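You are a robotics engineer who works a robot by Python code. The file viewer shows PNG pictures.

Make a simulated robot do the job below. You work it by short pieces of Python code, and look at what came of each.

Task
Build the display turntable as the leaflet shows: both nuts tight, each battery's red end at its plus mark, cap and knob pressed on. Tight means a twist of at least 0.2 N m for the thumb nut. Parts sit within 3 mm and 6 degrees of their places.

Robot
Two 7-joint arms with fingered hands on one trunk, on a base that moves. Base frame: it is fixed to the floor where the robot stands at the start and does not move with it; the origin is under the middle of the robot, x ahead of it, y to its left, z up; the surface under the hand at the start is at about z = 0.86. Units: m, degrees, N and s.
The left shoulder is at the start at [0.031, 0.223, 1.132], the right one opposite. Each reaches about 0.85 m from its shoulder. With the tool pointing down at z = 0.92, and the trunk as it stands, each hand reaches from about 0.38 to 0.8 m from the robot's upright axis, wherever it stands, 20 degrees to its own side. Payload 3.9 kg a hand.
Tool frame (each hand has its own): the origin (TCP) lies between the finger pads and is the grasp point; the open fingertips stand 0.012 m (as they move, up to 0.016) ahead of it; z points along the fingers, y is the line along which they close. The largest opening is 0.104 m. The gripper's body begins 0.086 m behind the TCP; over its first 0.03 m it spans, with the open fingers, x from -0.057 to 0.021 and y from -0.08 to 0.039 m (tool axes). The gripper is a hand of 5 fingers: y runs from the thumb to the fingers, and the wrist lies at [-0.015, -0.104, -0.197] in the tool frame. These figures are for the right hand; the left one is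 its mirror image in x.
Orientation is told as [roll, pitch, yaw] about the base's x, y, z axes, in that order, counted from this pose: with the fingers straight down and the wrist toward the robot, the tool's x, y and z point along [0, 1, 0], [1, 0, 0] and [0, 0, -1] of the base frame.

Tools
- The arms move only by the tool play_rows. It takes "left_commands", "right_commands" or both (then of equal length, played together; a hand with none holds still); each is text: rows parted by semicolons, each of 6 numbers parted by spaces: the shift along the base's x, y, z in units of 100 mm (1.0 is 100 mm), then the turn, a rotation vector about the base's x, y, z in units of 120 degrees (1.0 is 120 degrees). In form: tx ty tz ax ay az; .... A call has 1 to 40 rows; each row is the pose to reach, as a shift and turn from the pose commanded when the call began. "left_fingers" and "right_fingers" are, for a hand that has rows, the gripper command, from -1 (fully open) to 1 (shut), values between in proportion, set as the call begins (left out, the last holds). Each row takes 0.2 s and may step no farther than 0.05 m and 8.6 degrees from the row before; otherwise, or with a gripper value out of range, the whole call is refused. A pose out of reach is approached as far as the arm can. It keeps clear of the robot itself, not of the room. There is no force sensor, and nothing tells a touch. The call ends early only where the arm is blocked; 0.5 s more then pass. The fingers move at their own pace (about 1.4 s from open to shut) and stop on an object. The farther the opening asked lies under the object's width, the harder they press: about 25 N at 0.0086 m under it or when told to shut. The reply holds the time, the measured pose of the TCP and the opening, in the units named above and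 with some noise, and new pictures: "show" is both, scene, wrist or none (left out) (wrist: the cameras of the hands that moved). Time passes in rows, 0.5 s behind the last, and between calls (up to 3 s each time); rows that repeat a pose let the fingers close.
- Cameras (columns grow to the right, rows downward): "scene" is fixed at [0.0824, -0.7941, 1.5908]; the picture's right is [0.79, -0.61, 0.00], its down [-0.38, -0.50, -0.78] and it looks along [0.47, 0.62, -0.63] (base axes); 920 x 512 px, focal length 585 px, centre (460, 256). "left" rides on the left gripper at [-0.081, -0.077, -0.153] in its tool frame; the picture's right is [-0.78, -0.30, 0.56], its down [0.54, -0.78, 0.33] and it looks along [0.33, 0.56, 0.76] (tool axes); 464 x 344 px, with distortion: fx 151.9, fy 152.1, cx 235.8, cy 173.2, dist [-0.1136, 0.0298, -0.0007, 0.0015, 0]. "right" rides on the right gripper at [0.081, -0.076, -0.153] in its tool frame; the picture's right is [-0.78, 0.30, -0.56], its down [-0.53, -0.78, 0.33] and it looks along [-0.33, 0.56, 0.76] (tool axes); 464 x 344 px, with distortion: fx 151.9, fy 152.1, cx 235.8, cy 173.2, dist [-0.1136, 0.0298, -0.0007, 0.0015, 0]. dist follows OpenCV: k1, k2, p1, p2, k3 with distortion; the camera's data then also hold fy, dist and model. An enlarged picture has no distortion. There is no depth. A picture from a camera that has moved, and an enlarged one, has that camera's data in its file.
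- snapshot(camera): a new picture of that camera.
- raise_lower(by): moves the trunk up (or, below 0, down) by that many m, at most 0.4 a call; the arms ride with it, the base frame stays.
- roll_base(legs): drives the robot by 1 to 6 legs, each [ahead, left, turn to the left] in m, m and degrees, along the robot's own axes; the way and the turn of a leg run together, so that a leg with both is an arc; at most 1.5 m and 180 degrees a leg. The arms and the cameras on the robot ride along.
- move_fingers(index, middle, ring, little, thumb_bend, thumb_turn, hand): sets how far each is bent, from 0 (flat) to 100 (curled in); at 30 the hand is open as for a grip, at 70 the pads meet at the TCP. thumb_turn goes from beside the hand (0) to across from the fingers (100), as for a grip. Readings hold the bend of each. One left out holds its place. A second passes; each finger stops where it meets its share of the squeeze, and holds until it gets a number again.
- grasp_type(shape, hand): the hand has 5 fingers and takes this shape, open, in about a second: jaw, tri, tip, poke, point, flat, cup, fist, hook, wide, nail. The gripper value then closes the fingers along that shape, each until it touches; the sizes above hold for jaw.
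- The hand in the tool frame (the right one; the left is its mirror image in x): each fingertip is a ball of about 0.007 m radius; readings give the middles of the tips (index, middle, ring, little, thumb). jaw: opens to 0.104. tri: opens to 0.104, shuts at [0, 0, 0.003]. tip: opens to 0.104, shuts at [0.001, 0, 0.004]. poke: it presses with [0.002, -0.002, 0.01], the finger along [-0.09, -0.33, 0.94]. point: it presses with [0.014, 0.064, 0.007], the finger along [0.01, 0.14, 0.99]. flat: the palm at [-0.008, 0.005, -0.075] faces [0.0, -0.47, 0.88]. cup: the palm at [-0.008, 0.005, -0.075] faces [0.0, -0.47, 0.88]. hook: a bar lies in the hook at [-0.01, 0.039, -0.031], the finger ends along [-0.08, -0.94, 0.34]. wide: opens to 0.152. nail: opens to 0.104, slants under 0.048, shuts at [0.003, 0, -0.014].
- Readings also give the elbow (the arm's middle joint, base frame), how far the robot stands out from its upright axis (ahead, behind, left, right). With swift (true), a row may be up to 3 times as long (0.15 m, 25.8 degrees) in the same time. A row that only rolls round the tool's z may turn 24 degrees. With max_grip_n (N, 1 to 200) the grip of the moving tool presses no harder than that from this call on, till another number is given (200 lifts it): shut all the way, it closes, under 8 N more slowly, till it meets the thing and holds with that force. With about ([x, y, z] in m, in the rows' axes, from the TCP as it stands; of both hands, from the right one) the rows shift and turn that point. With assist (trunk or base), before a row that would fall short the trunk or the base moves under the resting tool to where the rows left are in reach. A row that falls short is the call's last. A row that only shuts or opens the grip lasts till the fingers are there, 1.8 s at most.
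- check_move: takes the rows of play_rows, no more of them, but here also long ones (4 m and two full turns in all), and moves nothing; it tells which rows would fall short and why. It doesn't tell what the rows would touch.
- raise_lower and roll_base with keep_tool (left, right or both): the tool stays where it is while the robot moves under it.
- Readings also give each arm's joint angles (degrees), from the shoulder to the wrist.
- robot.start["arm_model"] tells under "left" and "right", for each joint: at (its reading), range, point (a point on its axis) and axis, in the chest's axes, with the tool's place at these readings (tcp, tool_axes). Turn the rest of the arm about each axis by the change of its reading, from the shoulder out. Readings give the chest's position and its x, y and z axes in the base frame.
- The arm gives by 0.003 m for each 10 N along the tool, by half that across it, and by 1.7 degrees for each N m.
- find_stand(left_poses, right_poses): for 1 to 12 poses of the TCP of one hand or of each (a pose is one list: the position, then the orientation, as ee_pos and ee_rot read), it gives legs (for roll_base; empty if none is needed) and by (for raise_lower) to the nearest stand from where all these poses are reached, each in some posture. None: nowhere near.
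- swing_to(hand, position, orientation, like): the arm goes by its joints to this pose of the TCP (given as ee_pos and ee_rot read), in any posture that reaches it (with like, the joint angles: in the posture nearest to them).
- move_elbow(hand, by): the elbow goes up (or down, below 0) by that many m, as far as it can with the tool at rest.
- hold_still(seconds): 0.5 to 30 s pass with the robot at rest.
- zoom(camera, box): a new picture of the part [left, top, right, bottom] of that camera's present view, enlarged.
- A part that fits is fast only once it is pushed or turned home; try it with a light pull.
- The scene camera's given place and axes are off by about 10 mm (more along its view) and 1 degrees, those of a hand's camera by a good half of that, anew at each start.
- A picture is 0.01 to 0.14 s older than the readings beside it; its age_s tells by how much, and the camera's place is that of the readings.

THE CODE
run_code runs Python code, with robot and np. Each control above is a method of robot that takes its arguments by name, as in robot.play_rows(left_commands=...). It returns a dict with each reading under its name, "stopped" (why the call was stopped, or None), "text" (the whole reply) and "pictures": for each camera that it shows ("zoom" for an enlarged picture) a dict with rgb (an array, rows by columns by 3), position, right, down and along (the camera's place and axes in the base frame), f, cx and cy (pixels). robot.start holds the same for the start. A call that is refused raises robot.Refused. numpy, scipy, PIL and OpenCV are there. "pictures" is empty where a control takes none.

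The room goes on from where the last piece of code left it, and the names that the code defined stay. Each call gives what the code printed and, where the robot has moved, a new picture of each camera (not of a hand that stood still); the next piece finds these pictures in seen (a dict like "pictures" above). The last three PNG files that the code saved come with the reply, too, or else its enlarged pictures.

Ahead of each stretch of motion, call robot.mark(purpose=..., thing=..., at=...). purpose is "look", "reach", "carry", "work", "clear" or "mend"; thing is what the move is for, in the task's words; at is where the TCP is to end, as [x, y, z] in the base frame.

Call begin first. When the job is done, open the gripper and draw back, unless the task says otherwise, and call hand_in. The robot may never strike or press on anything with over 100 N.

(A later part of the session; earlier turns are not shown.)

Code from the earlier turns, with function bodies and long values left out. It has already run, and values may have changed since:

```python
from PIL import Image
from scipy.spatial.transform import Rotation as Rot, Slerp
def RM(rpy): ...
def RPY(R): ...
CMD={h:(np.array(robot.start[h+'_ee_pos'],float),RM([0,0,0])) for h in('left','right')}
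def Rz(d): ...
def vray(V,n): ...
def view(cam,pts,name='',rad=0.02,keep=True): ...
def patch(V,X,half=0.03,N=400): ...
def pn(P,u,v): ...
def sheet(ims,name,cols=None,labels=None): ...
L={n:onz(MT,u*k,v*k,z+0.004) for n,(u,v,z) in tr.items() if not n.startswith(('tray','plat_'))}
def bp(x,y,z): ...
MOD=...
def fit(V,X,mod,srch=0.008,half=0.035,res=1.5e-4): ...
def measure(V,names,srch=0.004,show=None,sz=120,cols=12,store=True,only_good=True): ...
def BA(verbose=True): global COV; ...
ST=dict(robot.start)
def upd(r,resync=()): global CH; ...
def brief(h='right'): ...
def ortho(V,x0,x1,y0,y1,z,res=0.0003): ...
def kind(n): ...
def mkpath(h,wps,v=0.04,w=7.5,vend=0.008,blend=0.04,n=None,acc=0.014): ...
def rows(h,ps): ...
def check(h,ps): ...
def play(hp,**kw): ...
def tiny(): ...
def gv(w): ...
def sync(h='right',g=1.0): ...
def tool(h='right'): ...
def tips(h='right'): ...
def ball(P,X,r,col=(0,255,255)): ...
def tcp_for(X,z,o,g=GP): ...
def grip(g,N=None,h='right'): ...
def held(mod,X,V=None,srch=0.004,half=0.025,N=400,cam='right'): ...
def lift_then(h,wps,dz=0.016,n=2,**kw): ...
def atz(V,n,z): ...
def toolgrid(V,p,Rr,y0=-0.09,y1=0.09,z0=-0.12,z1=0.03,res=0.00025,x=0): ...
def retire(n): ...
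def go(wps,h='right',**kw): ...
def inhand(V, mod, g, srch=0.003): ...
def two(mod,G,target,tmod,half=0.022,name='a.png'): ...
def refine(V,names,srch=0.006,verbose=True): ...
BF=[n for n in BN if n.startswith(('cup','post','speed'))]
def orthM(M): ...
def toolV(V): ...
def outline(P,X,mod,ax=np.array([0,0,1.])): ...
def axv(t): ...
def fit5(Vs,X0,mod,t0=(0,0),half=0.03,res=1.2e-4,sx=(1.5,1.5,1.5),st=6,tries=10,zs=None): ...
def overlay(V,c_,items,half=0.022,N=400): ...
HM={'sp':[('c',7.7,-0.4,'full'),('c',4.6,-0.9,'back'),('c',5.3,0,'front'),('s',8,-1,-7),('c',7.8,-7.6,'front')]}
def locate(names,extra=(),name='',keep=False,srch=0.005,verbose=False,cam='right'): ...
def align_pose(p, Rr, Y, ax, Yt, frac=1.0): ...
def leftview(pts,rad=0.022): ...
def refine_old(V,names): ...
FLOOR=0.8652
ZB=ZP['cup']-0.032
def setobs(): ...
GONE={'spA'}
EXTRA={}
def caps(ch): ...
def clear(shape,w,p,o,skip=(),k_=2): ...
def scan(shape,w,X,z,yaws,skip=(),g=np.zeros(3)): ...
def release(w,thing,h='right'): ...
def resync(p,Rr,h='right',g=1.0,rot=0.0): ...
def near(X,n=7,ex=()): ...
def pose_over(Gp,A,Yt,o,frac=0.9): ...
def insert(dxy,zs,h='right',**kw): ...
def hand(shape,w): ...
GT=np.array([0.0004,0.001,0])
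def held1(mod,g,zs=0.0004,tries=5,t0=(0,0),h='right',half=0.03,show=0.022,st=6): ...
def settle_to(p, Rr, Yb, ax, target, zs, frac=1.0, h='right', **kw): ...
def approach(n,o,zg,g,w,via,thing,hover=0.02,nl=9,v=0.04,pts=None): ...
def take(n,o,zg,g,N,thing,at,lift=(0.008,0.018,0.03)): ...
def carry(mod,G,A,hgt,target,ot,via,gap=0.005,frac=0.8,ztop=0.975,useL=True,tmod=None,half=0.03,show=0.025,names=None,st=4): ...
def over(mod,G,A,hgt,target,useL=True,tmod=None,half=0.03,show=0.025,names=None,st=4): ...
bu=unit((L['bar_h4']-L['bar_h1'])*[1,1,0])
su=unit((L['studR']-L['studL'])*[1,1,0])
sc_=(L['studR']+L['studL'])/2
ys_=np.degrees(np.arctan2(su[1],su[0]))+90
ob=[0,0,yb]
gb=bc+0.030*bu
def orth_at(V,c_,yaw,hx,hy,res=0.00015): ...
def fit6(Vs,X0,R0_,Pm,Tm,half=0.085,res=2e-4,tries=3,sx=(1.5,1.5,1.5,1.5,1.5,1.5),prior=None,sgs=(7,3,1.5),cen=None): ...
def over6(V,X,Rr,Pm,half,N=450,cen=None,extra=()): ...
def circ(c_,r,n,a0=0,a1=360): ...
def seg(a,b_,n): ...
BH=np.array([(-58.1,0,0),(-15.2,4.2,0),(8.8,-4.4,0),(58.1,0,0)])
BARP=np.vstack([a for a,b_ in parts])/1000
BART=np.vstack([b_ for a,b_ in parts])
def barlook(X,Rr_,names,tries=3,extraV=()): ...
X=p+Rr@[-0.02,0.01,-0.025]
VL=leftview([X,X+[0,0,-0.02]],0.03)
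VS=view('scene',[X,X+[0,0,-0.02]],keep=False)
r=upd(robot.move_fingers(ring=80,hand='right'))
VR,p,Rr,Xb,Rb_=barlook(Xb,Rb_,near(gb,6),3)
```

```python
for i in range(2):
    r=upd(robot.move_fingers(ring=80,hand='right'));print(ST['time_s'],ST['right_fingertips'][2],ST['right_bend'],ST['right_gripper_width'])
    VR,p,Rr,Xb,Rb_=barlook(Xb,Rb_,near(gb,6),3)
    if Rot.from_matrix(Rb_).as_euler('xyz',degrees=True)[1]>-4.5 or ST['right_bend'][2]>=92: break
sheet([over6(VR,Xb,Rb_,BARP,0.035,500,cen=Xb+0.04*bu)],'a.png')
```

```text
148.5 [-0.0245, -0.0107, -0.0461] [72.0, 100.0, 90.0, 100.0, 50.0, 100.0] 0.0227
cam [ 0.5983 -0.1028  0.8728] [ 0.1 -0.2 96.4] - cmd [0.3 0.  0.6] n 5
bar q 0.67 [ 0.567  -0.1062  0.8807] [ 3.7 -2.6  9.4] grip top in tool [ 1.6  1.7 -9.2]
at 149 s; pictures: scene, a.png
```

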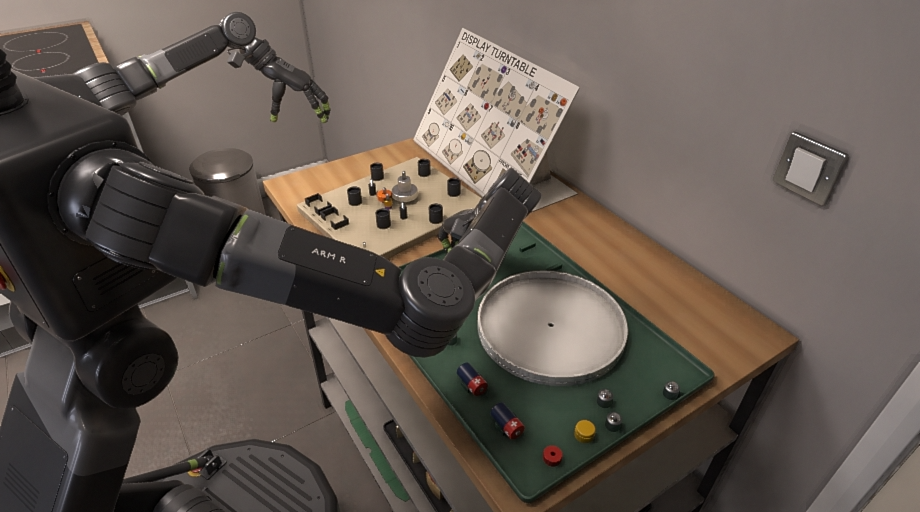

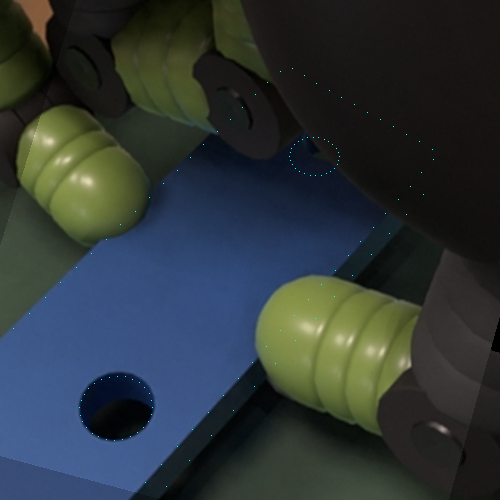

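```python
Xb=np.array([0.5667,-0.1067,0.8818]);Rb_=Rot.from_euler('xyz',[3.5,-6.5,7.5],degrees=True).as_matrix()
def barlook(X,Rr_,names,pitches=(0,),extraV=(),sgs=(3,1.5)):
    u=Rr_[:,0];VR,p,Rr=locate(names,[X+s*u for s in(-0.06,-0.02,0.02,0.05)]);gp=X+0.03*u;rs=[]
    for a_ in pitches:
        Q=Rr_@Rot.from_euler('y',a_,degrees=True).as_matrix()
        rs.append(fit6([VR]+list(extraV),gp-0.03*Q[:,0],Q,BARP,BART,tries=1,sgs=sgs,cen=X))
    X,Rr_,q=max(rs,key=lambda t:t[2])
    print('bar q %.2f'%q,np.round(X,4),np.round(Rot.from_matrix(Rr_).as_euler('xyz',degrees=True),1),'grip top in tool',np.round(Rr.T@(X+Rr_@[0.03,0,0]-p)*1000,1))
    return VR,p,Rr,X,Rr_
for i in range(3):
    r=upd(robot.move_fingers(ring=80,hand='right'));print(ST['time_s'],ST['right_fingertips'][2],ST['right_bend'],ST['right_gripper_width'])
    VR,p,Rr,Xb,Rb_=barlook(Xb,Rb_,near(gb,6),(0,1.5,3,4.5,6,8))
    if Rot.from_matrix(Rb_).as_euler('xyz',degrees=True)[1]>-5: break
sheet([over6(VR,Xb,Rb_,BARP,0.085,500),over6(VR,Xb,Rb_,BARP,0.035,500,cen=Xb+0.04*bu)],'a.png')
```

```text
149.4 [-0.0246, -0.0114, -0.0423] [72.0, 100.0, 88.0, 100.0, 50.0, 100.0] 0.0227
cam [ 0.5983 -0.1028  0.8728] [ 0.1 -0.2 96.4] - cmd [0.2 0.1 0.6] n 5
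bar q 0.71 [ 0.5666 -0.1068  0.8818] [ 3.7 -6.6  7.4] grip top in tool [  2.2   0.1 -12.5]
150.3 [-0.0246, -0.0125, -0.0378] [72.0, 100.0, 87.0, 100.0, 50.0, 100.0] 0.0227
cam [ 0.5983 -0.1028  0.8728] [ 0.1 -0.2 96.4] - cmd [0.2 0.1 0.6] n 5
bar q 0.71 [ 0.5667 -0.1068  0.8818] [ 4.  -6.5  7.5] grip top in tool [  2.1   0.2 -12.4]
151.2 [-0.0247, -0.0127, -0.0343] [72.0, 100.0, 85.0, 100.0, 50.0, 100.0] 0.0227
cam [ 0.5983 -0.1028  0.8728] [ 0.1 -0.2 96.4] - cmd [0.2 0.1 0.6] n 5
bar q 0.71 [ 0.5665 -0.107   0.8819] [ 4.6 -7.1  7.2] grip top in tool [  2.3  -0.2 -12.8]
at 151 s; pictures: scene, a.png
```

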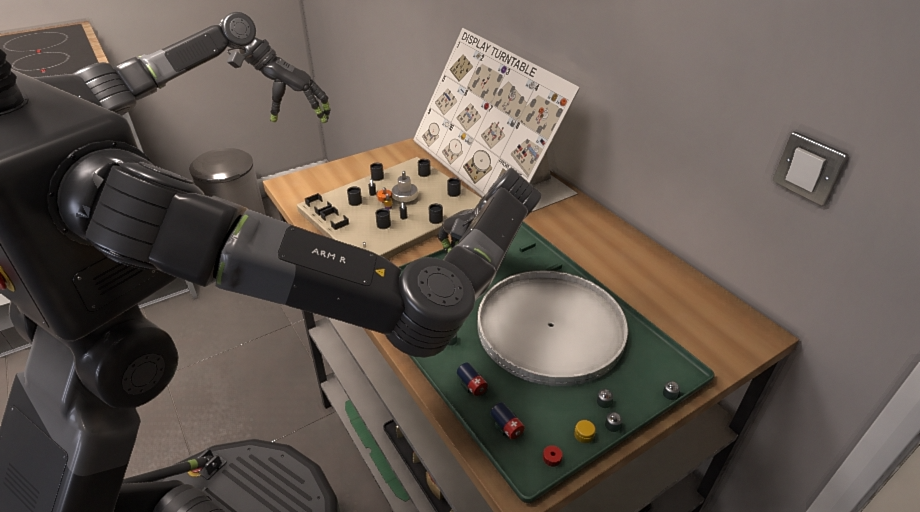

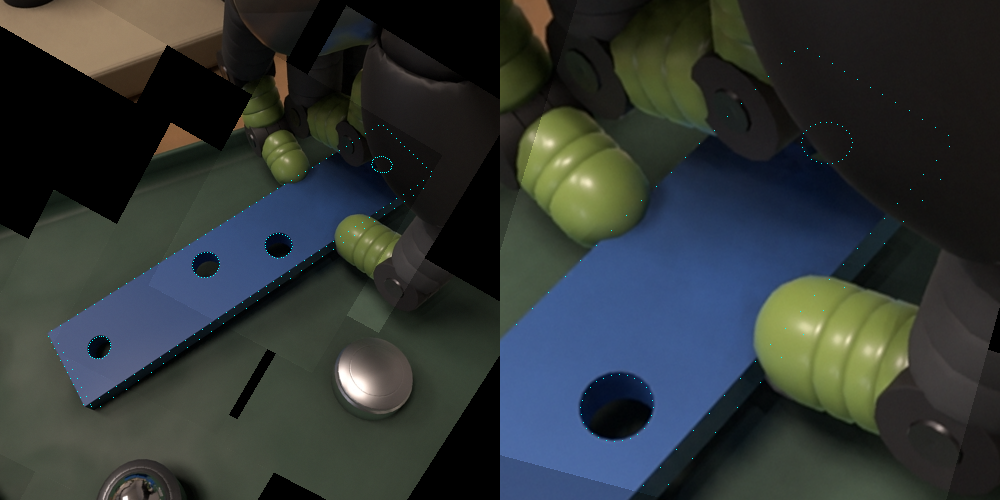

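```python
for i in range(4):
    r=upd(robot.move_fingers(ring=74,hand='right'));print(ST['time_s'],ST['right_fingertips'][2],ST['right_bend'],ST['right_gripper_width'])
    VR,p,Rr,Xb,Rb_=barlook(Xb,Rb_,near(gb,6),(0,1.5,3,4.5,6,8,10))
    if Rot.from_matrix(Rb_).as_euler('xyz',degrees=True)[1]>-4.5: break
sheet([over6(VR,Xb,Rb_,BARP,0.085,500),over6(VR,Xb,Rb_,BARP,0.035,500,cen=Xb+0.04*bu)],'a.png')
```

```text
152.1 [-0.026, -0.0074, -0.0257] [72.0, 100.0, 81.0, 100.0, 50.0, 100.0] 0.0227
cam [ 0.5983 -0.1028  0.8728] [ 0.1 -0.2 96.4] - cmd [0.2 0.1 0.6] n 5
bar q 0.74 [ 0.5667 -0.1077  0.8838] [ 8.8 -1.3  8. ] grip top in tool [  1.9  -0.5 -11.7]
at 152 s; pictures: scene, a.png
```

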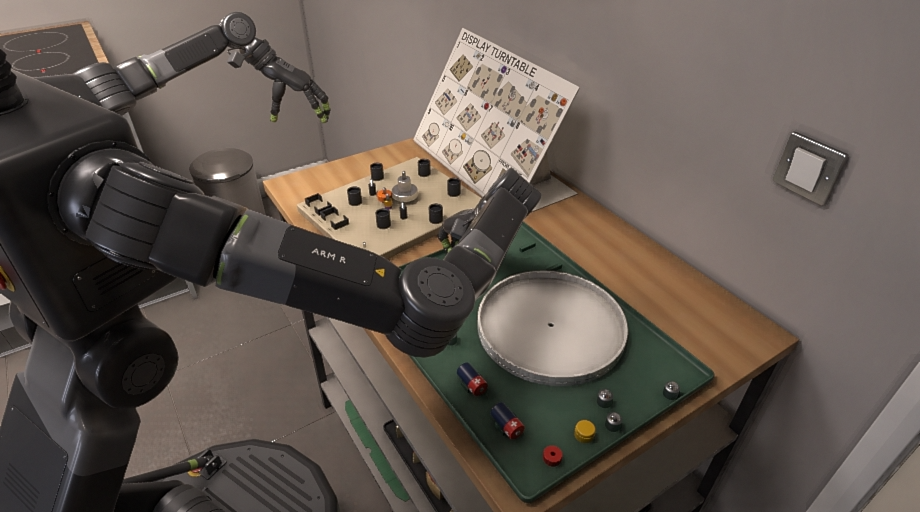

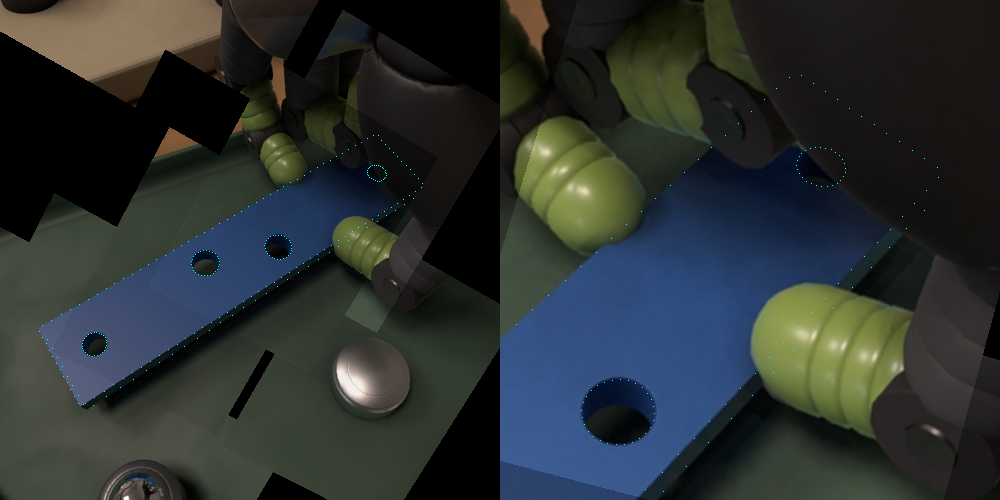

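```python
r=upd(robot.move_fingers(ring=81,hand='right'));print(ST['time_s'],ST['right_fingertips'],ST['right_bend'],ST['right_gripper_width'])
VR,p,Rr,Xb,Rb_=barlook(Xb,Rb_,near(gb,6),(-2,0,2,4))
sheet([over6(VR,Xb,Rb_,BARP,0.085,500),over6(VR,Xb,Rb_,BARP,0.035,500,cen=Xb+0.04*bu)],'a.png')
```

```text
153.0 [[0.0021, 0.0182, -0.0132], [-0.0093, -0.0026, -0.0597], [-0.0239, -0.0138, -0.0262], [-0.035, -0.0047, -0.07], [0.0022, -0.0207, -0.0161]] [72.0, 100.0, 83.0, 100.0, 50.0, 100.0] 0.0228
cam [ 0.5983 -0.1028  0.8728] [ 0.1 -0.2 96.4] - cmd [0.3 0.  0.6] n 5
bar q 0.73 [ 0.5667 -0.1073  0.882 ] [ 8.  -4.8  7.9] grip top in tool [  2.   -0.2 -11.7]
at 153 s; pictures: scene, a.png
```

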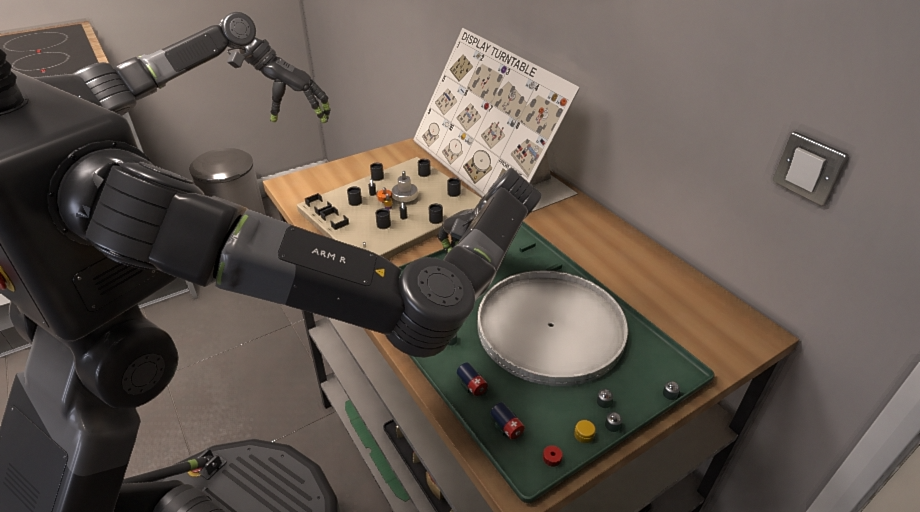

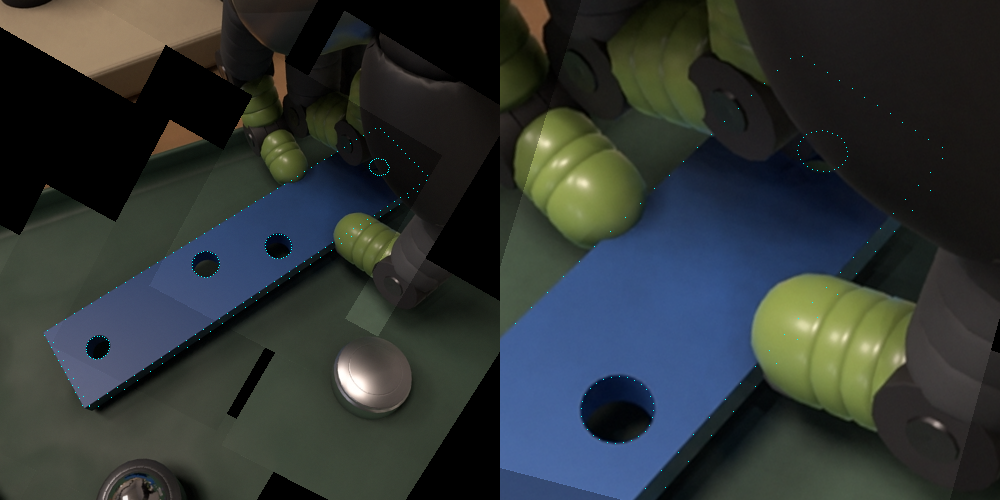

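```python
robot.mark(purpose='carry',thing='bridge',at=[*(sc_+0.03*su)[:2],0.905])
resync(p,Rr)
p0=CMD['right'][0];play({'right':[(p0+[0,0,z],RM(ob)) for z in(0.006,0.014,0.022,0.03)]});print(ST['right_fingertips'],ST['right_bend'],ST['right_gripper_width'])
VR,p,Rr,Xb,Rb_=barlook(Xb+[0,0,0.03],Rb_,near(gb,6),(-8,-5,-2.5,0,2),sgs=(5,3,1.5))
sheet([over6(VR,Xb,Rb_,BARP,0.085,500),over6(VR,Xb,Rb_,BARP,0.035,500,cen=Xb+0.04*bu)],'a.png')
```

```text
[[0.0021, 0.0182, -0.0132], [-0.0093, -0.0026, -0.0597], [-0.0239, -0.0138, -0.0262], [-0.035, -0.0047, -0.07], [0.0022, -0.0207, -0.0161]] [72.0, 100.0, 83.0, 100.0, 50.0, 100.0] 0.0228
cam [ 0.5985 -0.1027  0.9036] [-0.  -0.2 96.4] - cmd [0.2 0.2 0.8] n 5
bar q 0.68 [ 0.5671 -0.107   0.912 ] [ 7.9 -4.8  8.3] grip top in tool [  1.8   0.2 -10.9]
at 154 s; pictures: scene, right, a.png
```

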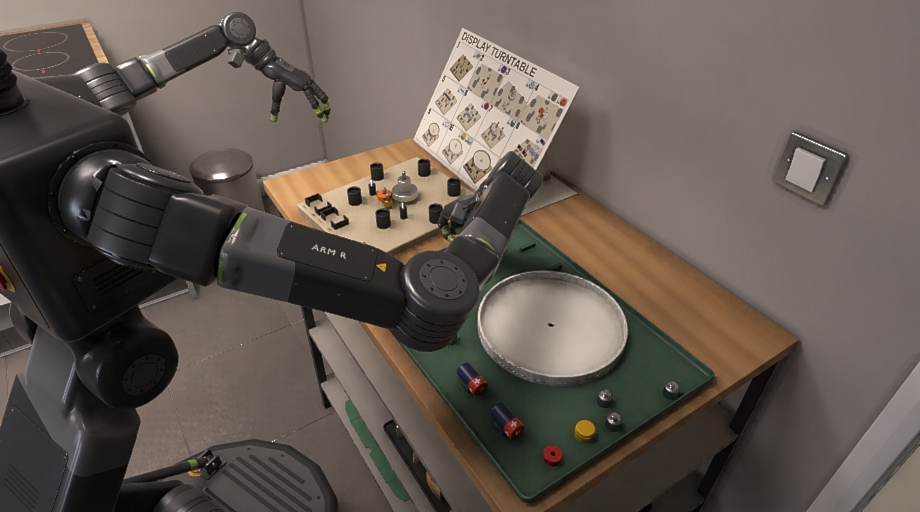

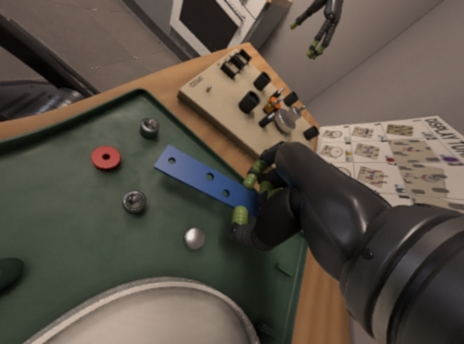

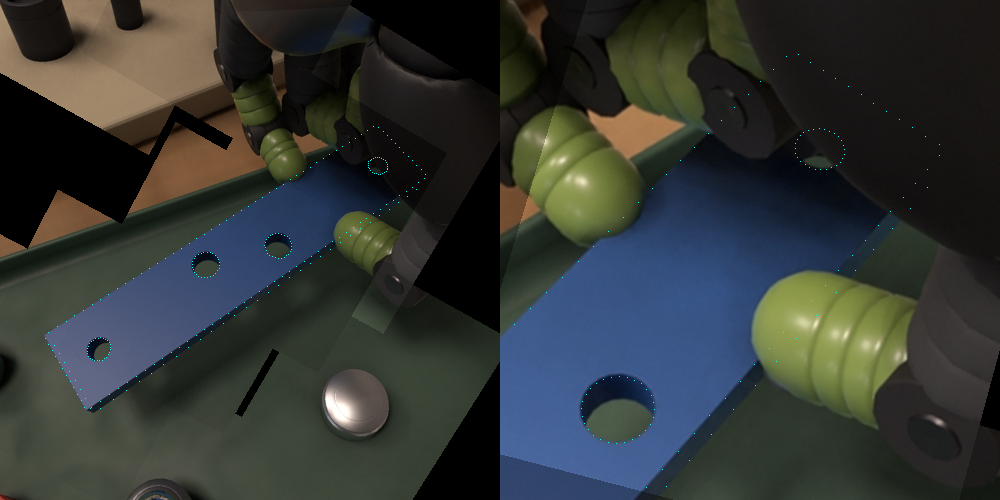

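```python
Gb=Rr.T@(Xb-p);Qb=Rr.T@Rb_
RBT=Rz(ys_-90)
def bar_tool(zbot,Gb,Qb):
    Rt=RBT@Qb.T;return np.r_[sc_[:2],zbot+0.0075]-Rt@Gb,Rt
tp_,Rt_=bar_tool(L['studL'][2]+0.007,Gb,Qb);print(tp_,RPY(Rt_))
for zb_ in(0.915,0.912,0.908):print(zb_,clear('nail',0.023,*bar_tool(zb_,Gb,Qb),k_=3),clear('nail',0.033,*bar_tool(zb_,Gb,Qb),k_=3))
resync(p,Rr);p0=CMD['right'][0]
Rmid=Slerp([0,1],Rot.from_matrix([RM(ob),Rt_]))(0.15).as_matrix()
go([(np.r_[p0[:2]+[0,0.01],0.965],Rmid),(np.r_[tp_[:2]-[0.003,0],0.972],Rt_),(tp_,Rt_)],v=0.028,w=6.5,vend=0.005,blend=0.022,acc=0.008);brief()
def barover(Gb,Qb):
    p,Rr=CMD['right'];X=p+Rr@Gb;u=(Rr@Qb)[:,0];pts=[X+s*u for s in(-0.06,-0.03,0,0.03,0.06)]
    VR,p,Rr=locate(BF,pts);VL=leftview(pts,0.025)
    X,Rq,q=fit6([VR,VL],p+Rr@Gb,Rr@Qb,BARP,BART,tries=3,sx=(.7,.7,.7,1.5,1,.7),sgs=(5,3,1.5))
    print('q %.2f'%q,np.round(Rot.from_matrix(RBT.T@Rq).as_euler('xyz',degrees=True),2),'grip',np.round(Rr.T@(X+Rq@[0.03,0,0]-p)*1000,1))
    for h_,n in zip(BH,('studL','pinL','pinR','studR')):print(n,np.round((X+Rq@(h_-[0,0,7.5])/1000-L[n])*1000,1),end=' ')
    ex=[(L[n],MOD[kind(n)]) for n in('studL','pinL','pinR','studR')]
    sheet([over6(V,X,Rq,BARP,0.075 if V is VR else 0.045,600,extra=ex) for V in(VR,VL)],'a.png')
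    return p,Rr,X,Rq
p,Rr,Xb,Rb_=barover(Gb,Qb)
```

```text
[0.58210248 0.10699133 0.92537838] [4.52587453 7.90861538 1.61693512]
0.915 [(10.5, 'wheelB'), (14.7, 'studR'), (16.5, 'pinR')] [(9.6, 'wheelB'), (14.7, 'studR'), (16.3, 'cupNR')]
0.912 [(7.6, 'wheelB'), (12.2, 'studR'), (15.0, 'cupNR')] [(6.7, 'wheelB'), (12.2, 'studR'), (13.9, 'cupNR')]
0.908 [(4.0, 'wheelB'), (8.2, 'studR'), (12.0, 'cupNR')] [(3.1, 'wheelB'), (8.2, 'studR'), (11.0, 'cupNR')]
right t 159.6 pos [0.5829, 0.1059, 0.9247] rot [4.4, 7.6, 1.7] err [ 0.8 -1.1 -0.7] w 0.0228 q [61, 29, -63, 94, 38, -90, 73]
cam [0.5822 0.1074 0.9255] [4.4 7.7 1.8] - cmd [0.1 0.4 0.1] n 4
q 0.68 [-0.25 -1.32  0.19] grip [  1.9   0.1 -11.2]
studL [-0.3  0.2  5.4] pinL [-0.1  0.3 10.3] pinR [-0.   0.3 10.9] studR [0.1 0.3 8.1]
at 160 s; pictures: scene, right, a.png
```

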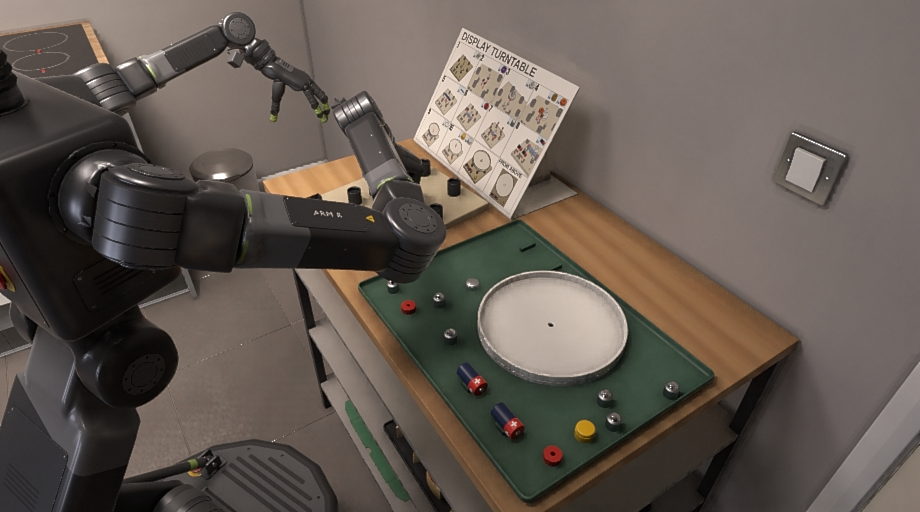

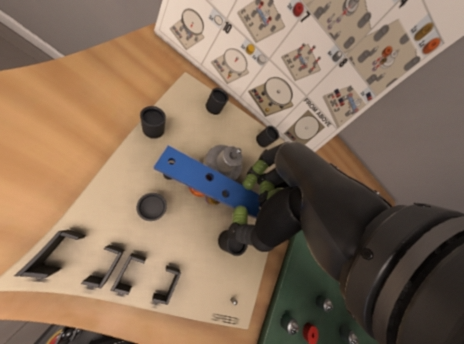

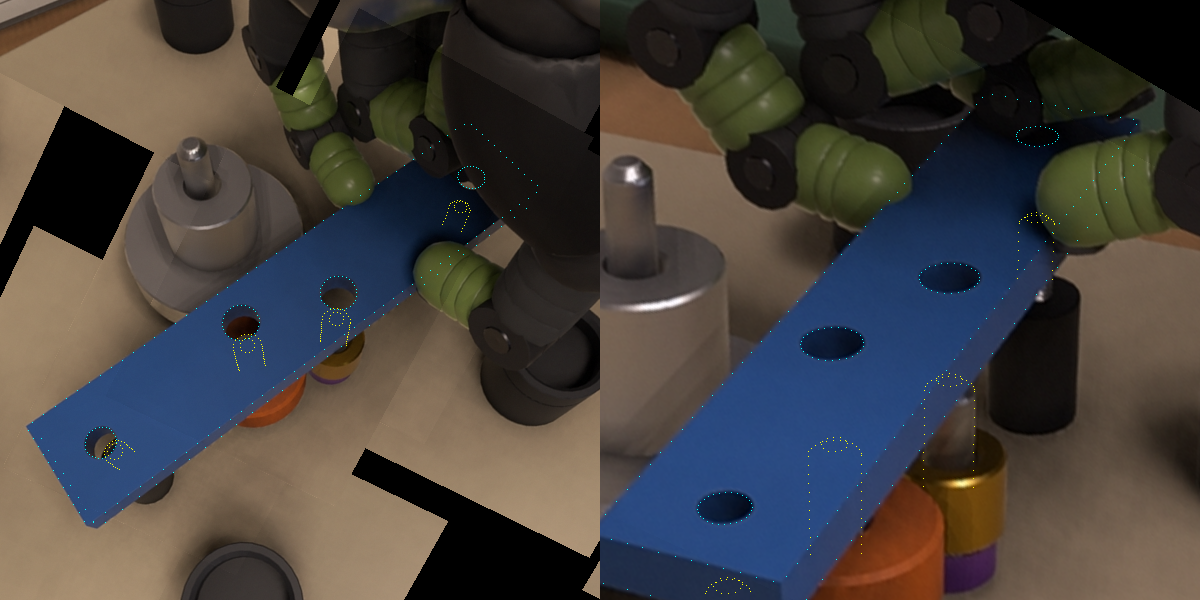

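```python
resync(p,Rr)
insert(np.array([0.0001,-0.0003]),[2,4.5,7,9.5,12,14,15.5]);brief()
p,Rr,Xb,Rb_=barover(Rr.T@(Xb-p),Rr.T@Rb_)
```

```text
right t 161.4 pos [0.5827, 0.1062, 0.9103] rot [4.4, 7.7, 1.7] err [ 0.4 -0.9  0.3] w 0.0228 q [60, 29, -63, 93, 36, -88, 73]
cam [0.5823 0.108  0.9097] [4.4 7.7 1.8] - cmd [-0.   0.9 -0.3] n 4
q 0.63 [-0.33 -1.91  0.34] grip [  1.8  -0.4 -11.7]
studL [ -0.9   0.5 -10.7] pinL [-0.6  0.6 -5.4] pinR [-0.4  0.6 -4.5] studR [-0.2  0.7 -6.8]
at 161 s; pictures: scene, right, a.png
```

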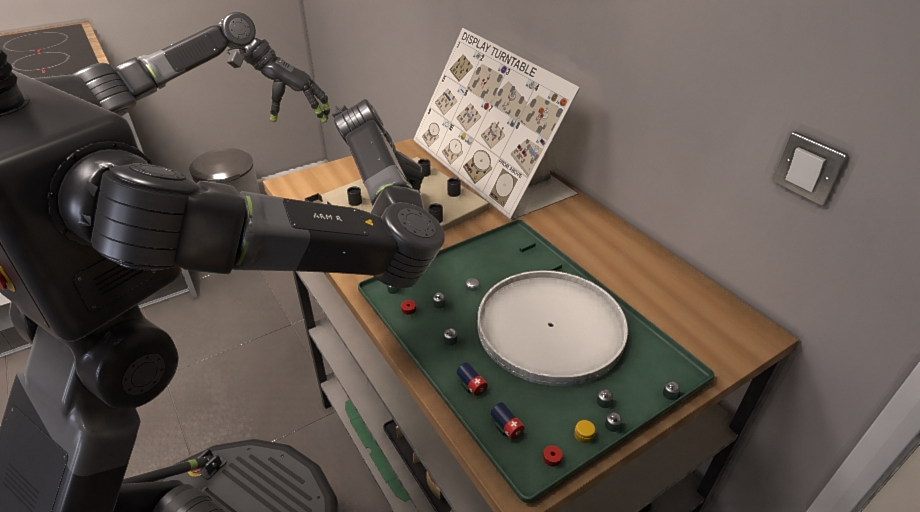

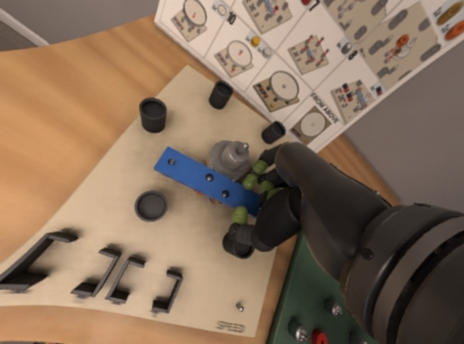

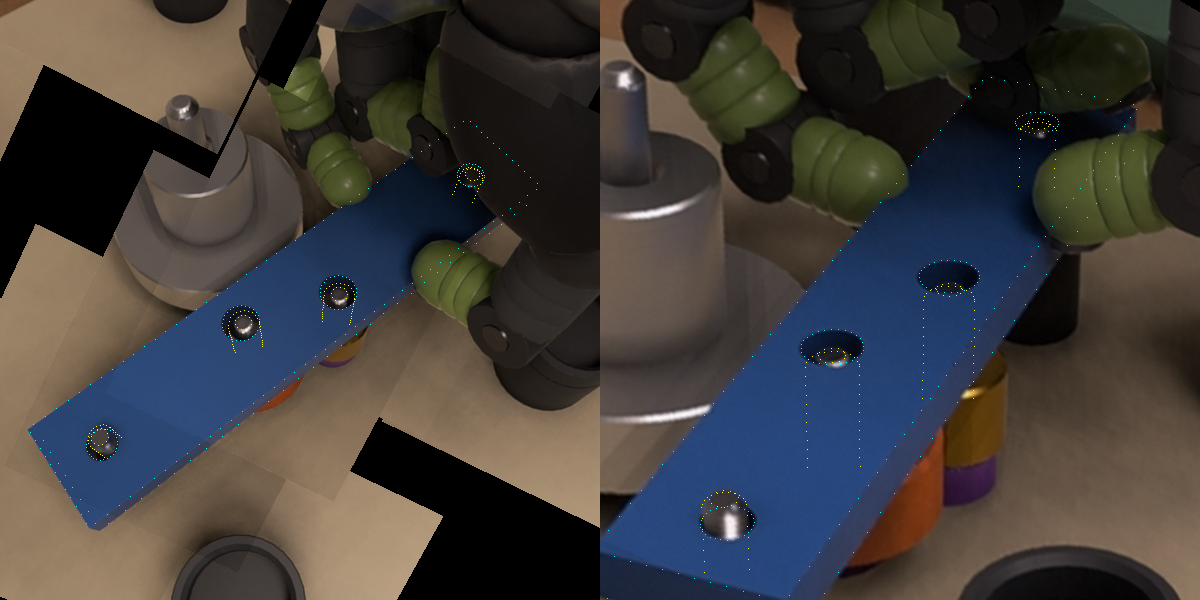

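```python
resync(p,Rr)
release(0.034,'bridge');print(ST['right_fingertips'],ST['right_shape'],ST['right_gripper_width'])
p0,Rc=CMD['right']
EXTRA['barB']=[(*(sc_+su*s)[:2],.014,ZB+0.0315) for s in np.linspace(-.06,.06,20)];setobs()
o=[0,0,115];N_=L['nutA']
scan('tri',0.038,N_,FLOOR+0.011,[60,90,105,120,135],['nutA'],GT)
for n in('studL','studR'):scan('tri',0.036,L[n],ZB+0.0315+0.012,[-45,-30,0,30,60,90,105,120,135],[n,'barB'],GT)
robot.mark(purpose='reach',thing='first nut',at=[*N_[:2],FLOOR+0.011])
go([(p0+[0,0,0.06],[2,4,4]),(np.r_[N_[:2]+[0.015,0.02],0.965],[0,0,105]),(np.r_[N_[:2],0.92],o)],vend=0.008,blend=0.03);brief()
pts=[sc_+su*s-[0,0,0.008] for s in(-0.06,-0.03,0,0.03,0.06)]
VL=leftview(pts,0.025);VS=view('scene',pts,keep=False)
X,Rq,q=fit6([VL,VS],np.r_[sc_[:2],ZB+0.0315],RBT,BARP,BART,tries=2,sx=(.7,.7,.7,1.5,1,.7),sgs=(5,3,1.5));print(q,X,ZB+0.0315,Rot.from_matrix(RBT.T@Rq).as_euler('xyz',degrees=True))
sheet([over6(V,X,Rq,BARP,0.06,500) for V in(VL,VS)],'a.png')
```

```text
[[0.002, 0.0242, -0.0143], [-0.008, -0.0037, -0.0479], [-0.0256, -0.0069, -0.0543], [-0.0359, -0.0085, -0.062], [0.0014, -0.0252, -0.0152]] nail 0.034
60 [(9.8, 'rolA'), (22.0, 'rolB')] 20.9 | 90 [(9.8, 'rolA'), (26.4, 'rolB')] 32.0 | 105 [(9.0, 'rolA'), (25.1, 'rolB')] 37.3 | 120 [(12.9, 'rolA'), (16.5, 'rolB')] 42.1 | 135 [(8.8, 'rolB'), (15.5, 'rolA')] 41.8 | 
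-45 [(9.7, 'pinL'), (11.4, 'orangeB')] 20.3 | -30 [(10.2, 'cupNL'), (13.0, 'orangeB')] 25.8 | 0 [(2.5, 'cupNL'), (17.1, 'postL')] 37.4 | 30 [(5.0, 'cupNL'), (17.0, 'postL')] 46.9 | 60 [(13.8, 'orangeB'), (16.2, 'pinL')] 50.7 | 90 [(5.9, 'pinL'), (10.5, 'orangeB')] 47.6 | 105 [(5.6, 'pinL'), (10.5, 'orangeB')] 37.8 | 120 [(9.4, 'pinL'), (11.0, 'orangeB')] 24.4 | 135 [(10.1, 'cupNL'), (13.4, 'orangeB')] 3.8 | 
-45 [(12.4, 'cupNR'), (17.1, 'postR')] 25.4 | -30 [(6.7, 'cupNR'), (17.1, 'postR')] 28.8 | 0 [(2.2, 'cupNR'), (17.1, 'postR')] 39.8 | 30 [(8.0, 'cupNR'), (17.1, 'postR')] 42.5 | 60 [(16.3, 'pinR'), (17.1, 'postR')] 49.7 | 90 [(14.2, 'pinR'), (17.1, 'brassB')] 60.0 | 105 [(14.6, 'pinR'), (17.1, 'postR')] 51.4 | 120 [(12.1, 'cupNR'), (13.3, 'pinR')] 41.6 | 135 [(7.1, 'cupNR'), (15.6, 'pinR')] 31.1 | 
right t 168.0 pos [0.4568, -0.1439, 0.9183] rot [-0.1, -0.1, 114.8] err [ 2.6 -0.8 -1.7] w 0.0346 q [44, 77, -54, 107, 114, -71, -76]
0.7658959949286505 [0.58125533 0.1386489  0.91410117] 0.9143204726567783 [ 0.03295256 -0.11463071 -0.03470722]
at 168 s; pictures: scene, right, a.png
```

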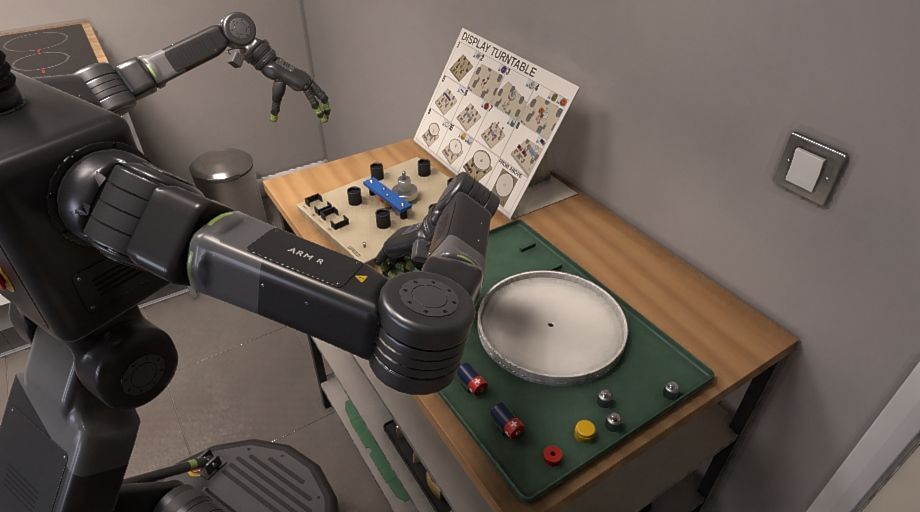

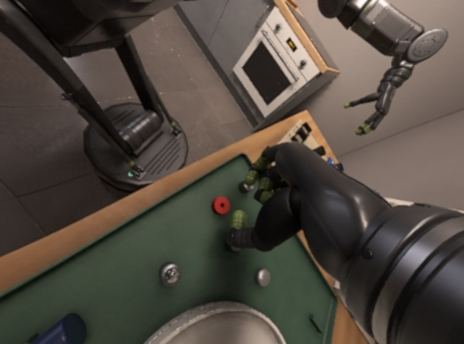

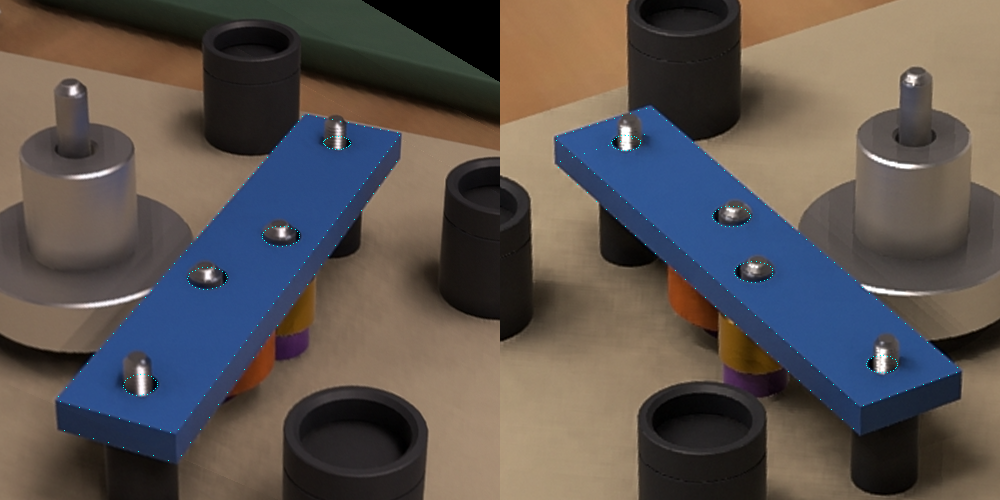

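```python
ZBAR=0.9142
upd(robot.grasp_type(shape='tri',hand='right'))
VR,p,Rr=locate(near(N_,7),[N_]);resync(p,Rr);print(list(VR['obs']))
go([(tcp_for(N_,FLOOR+0.0108,o,GT),o)],v=0.009,vend=0.005,right_fingers=gv(0.038))
grip(1,12);w1=ST['right_gripper_width'];retire('nutA');GONE.add('nutA');setobs()
robot.mark(purpose='carry',thing='first nut',at=[*L['studL'][:2],0.93])
p0=CMD['right'][0];play({'right':[(p0+[0,0,z],RM(o)) for z in(0.008,0.018,0.03)]});print('width',w1,'->',ST['right_gripper_width'])
HM['nut']=[('c',12.6,-0.3,'full'),('c',3.5,0,'full'),('s',12.8,-1,-10),('c',12.6,-11,'front')]
G,A,Pv=held1(HM['nut'],np.array([0.0004,0.001,0.0]),show=0.025)
Image.fromarray(Pv['rgb']).save('b.png')
assert ST['right_gripper_width']>0.01
p,Rr,Y,t=carry(HM['nut'],G,A,0.0113,L['studL'],[0,0,115],[(np.r_[p0[:2]+[0.01,0.02],0.96],o)],useL=False,tmod=MOD['stud'],frac=0.8)
```

```text
cam [ 0.4547 -0.1448  0.9194] [ -0.2   0.  114.9] - cmd [ 0.5 -1.7 -0.6] n 4
['nutA', 'rolA', 'rolC', 'cap']
width 0.019 -> 0.0175
held q 0.77 [-0.2  0.9 -0. ] tilt [-1.4 -0.4]
right t 178.6 pos [0.5782, 0.1961, 0.9388] rot [0.8, -0.4, 115.1] err [-0.1  1.1  0.8] w 0.0175 q [72, 14, -63, 49, 96, -79, -67]
cam [0.5779 0.1956 0.9383] [  0.8  -0.4 115.1] - cmd [-0.5  0.6  0.3] n 3
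R  q 0.79 tilt [-2.9  1.2] tool [-0.3  0.8 -0.1] foot-target [0.2 0.3 5.4]
at 179 s; pictures: scene, right, b.png, a.png
```

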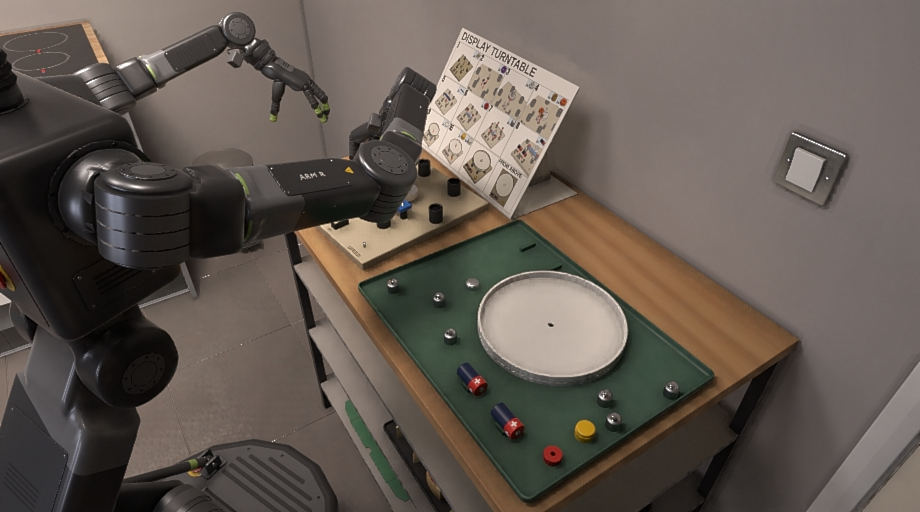

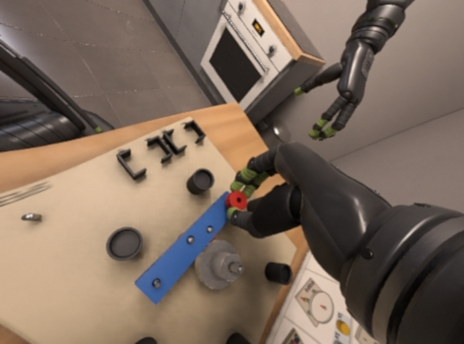

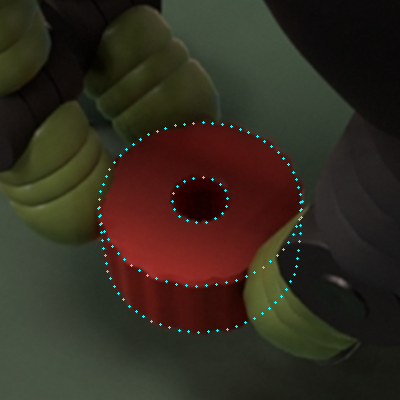

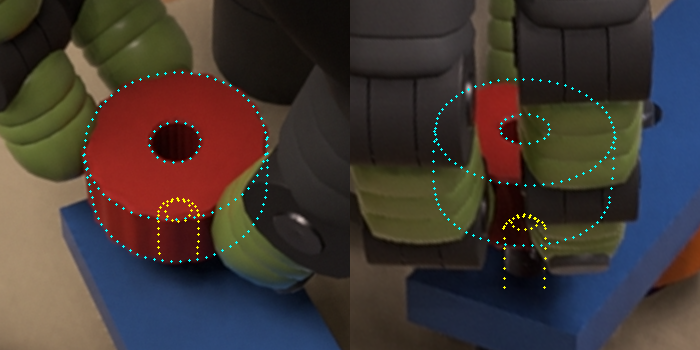

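```python
BF2=BF+['pin']
settle_to(p,Rr,Y-0.0113*axv(t),axv(t),L['studL'],[1.5,3.5,5.5,7.5,9.5],0.4)
def nutlook(stud,G,t=(0,0),zs=0.002):
    p,Rr=CMD['right'];VR,p,Rr=locate(BF2,[p+Rr@G])
    Y,t,q=fit5([VR],p+Rr@G,HM['nut'],t,tries=3,zs=0.0003,st=2)
    f=fit(VR,Y,[('c',3.5,0,'full'),('c',12.6,-0.3,'back')],0.0015);C,d=vray(VR,f['n']);s=((L[stud]-C)[:2]@d[:2])/(d[:2]@d[:2]);Z=C+s*d
    print('nut q %.2f'%q,'tilt',np.round(t,1),'tool',np.round(Rr.T@(Y-p)*1000,1),'off',np.round((Y-L[stud])[:2]*1000,1),'gap to bridge (held z) %.1f (on axis) %.1f'%((Y[2]-0.0113-ZBAR)*1000,(Z[2]-0.0113-ZBAR)*1000),'yaw-cmd %.2f'%np.degrees(Rot.from_matrix(Rr@CMD['right'][1].T).as_rotvec()[2]),'w',ST['right_gripper_width'])
    return VR,p,Rr,Y,t
VR,p,Rr,Y,t=nutlook('studL',G)
VL=leftview([Y]);sheet([overlay(V,Y-[0,0,0.008],[(Y,HM['nut'],t),(L['studL'],MOD['stud'],(0,0))],N=350) for V in(VR,VL)],'a.png')
```

```text
cam [0.5775 0.1949 0.9302] [  1.9  -1.4 115.1] - cmd [-0.4 -0.4  1.4] n 4
nut q 0.78 tilt [-2.1  1.7] tool [-0.8  0.7 -0. ] off [-0.3 -0.1] gap to bridge (held z) 4.7 (on axis) 4.5 yaw-cmd 0.14 w 0.0164
at 180 s; pictures: scene, right, a.png
```

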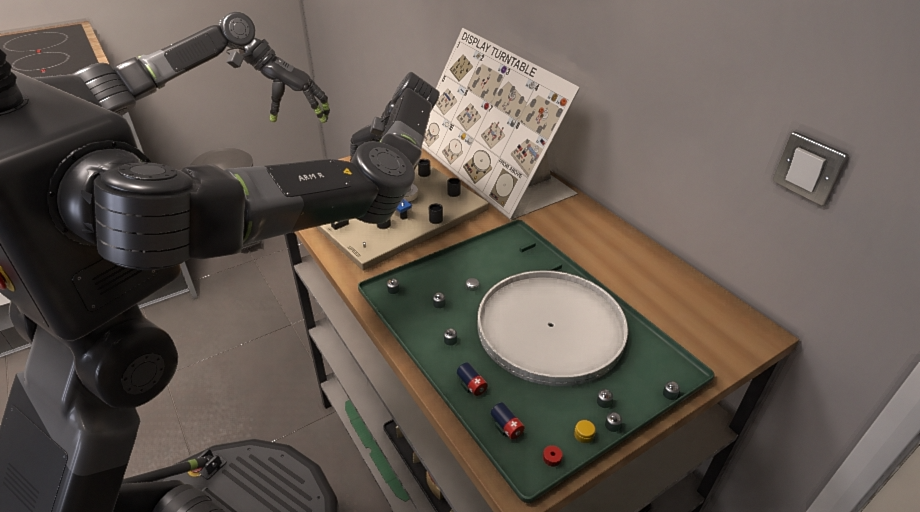

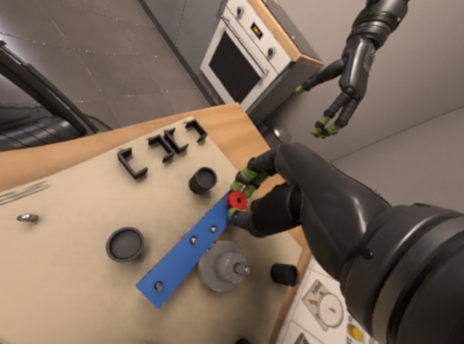

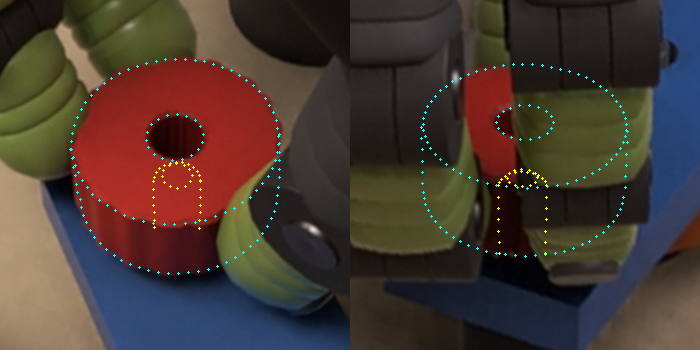

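```python
def turn_rows(c_,deg,dz=0,dxy=(0,0),h='right',step=8.3):
    p0,Rc=CMD[h];n=int(np.ceil(abs(deg)/step))+1
    w=np.r_[0.5,np.ones(n-2),0.5];s=np.cumsum(w)/w.sum();c_=np.r_[c_[:2],0]
    return [(c_+Rz(deg*u)@(p0-c_)+u*np.r_[dxy,dz],Rz(deg*u)@Rc) for u in s]
robot.mark(purpose='work',thing='first nut',at=CMD['right'][0].tolist())
G=Rr.T@(Y-p)
c_=CMD['right'][0]+CMD['right'][1]@G
go(None,ps=turn_rows(c_,-135,-0.001));brief()
VR,p,Rr,Y,t=nutlook('studL',G)
VL=leftview([Y]);refine(VL,['cupL','cupFL','cupNL','cupFR','speed'])
sheet([overlay(V,Y-[0,0,0.008],[(Y,HM['nut'],t),(L['studL'],MOD['stud'],(0,0))],N=350) for V in(VR,VL)],'a.png')
```

```text
right t 184.0 pos [0.5789, 0.1962, 0.9297] rot [1.9, -1.6, -20.1] err [ 1.  -0.9  1.9] w 0.0168 q [66, 7, -70, 76, 23, -103, 96]
cam [0.5779 0.1977 0.9295] [  2.   -1.4 -20. ] - cmd [-0.1  0.6  1.7] n 4
nut q 0.68 tilt [ 1.1 -3.5] tool [-1.8  1.4  0.1] off [ 0.4 -0.4] gap to bridge (held z) 3.8 (on axis) 4.1 yaw-cmd -0.01 w 0.0168
left n 3 med 0.08 max 0.14 d [0.9 0.9 0.4] [ 0.02  0.01 -0.02]
at 184 s; pictures: scene, right, a.png
```

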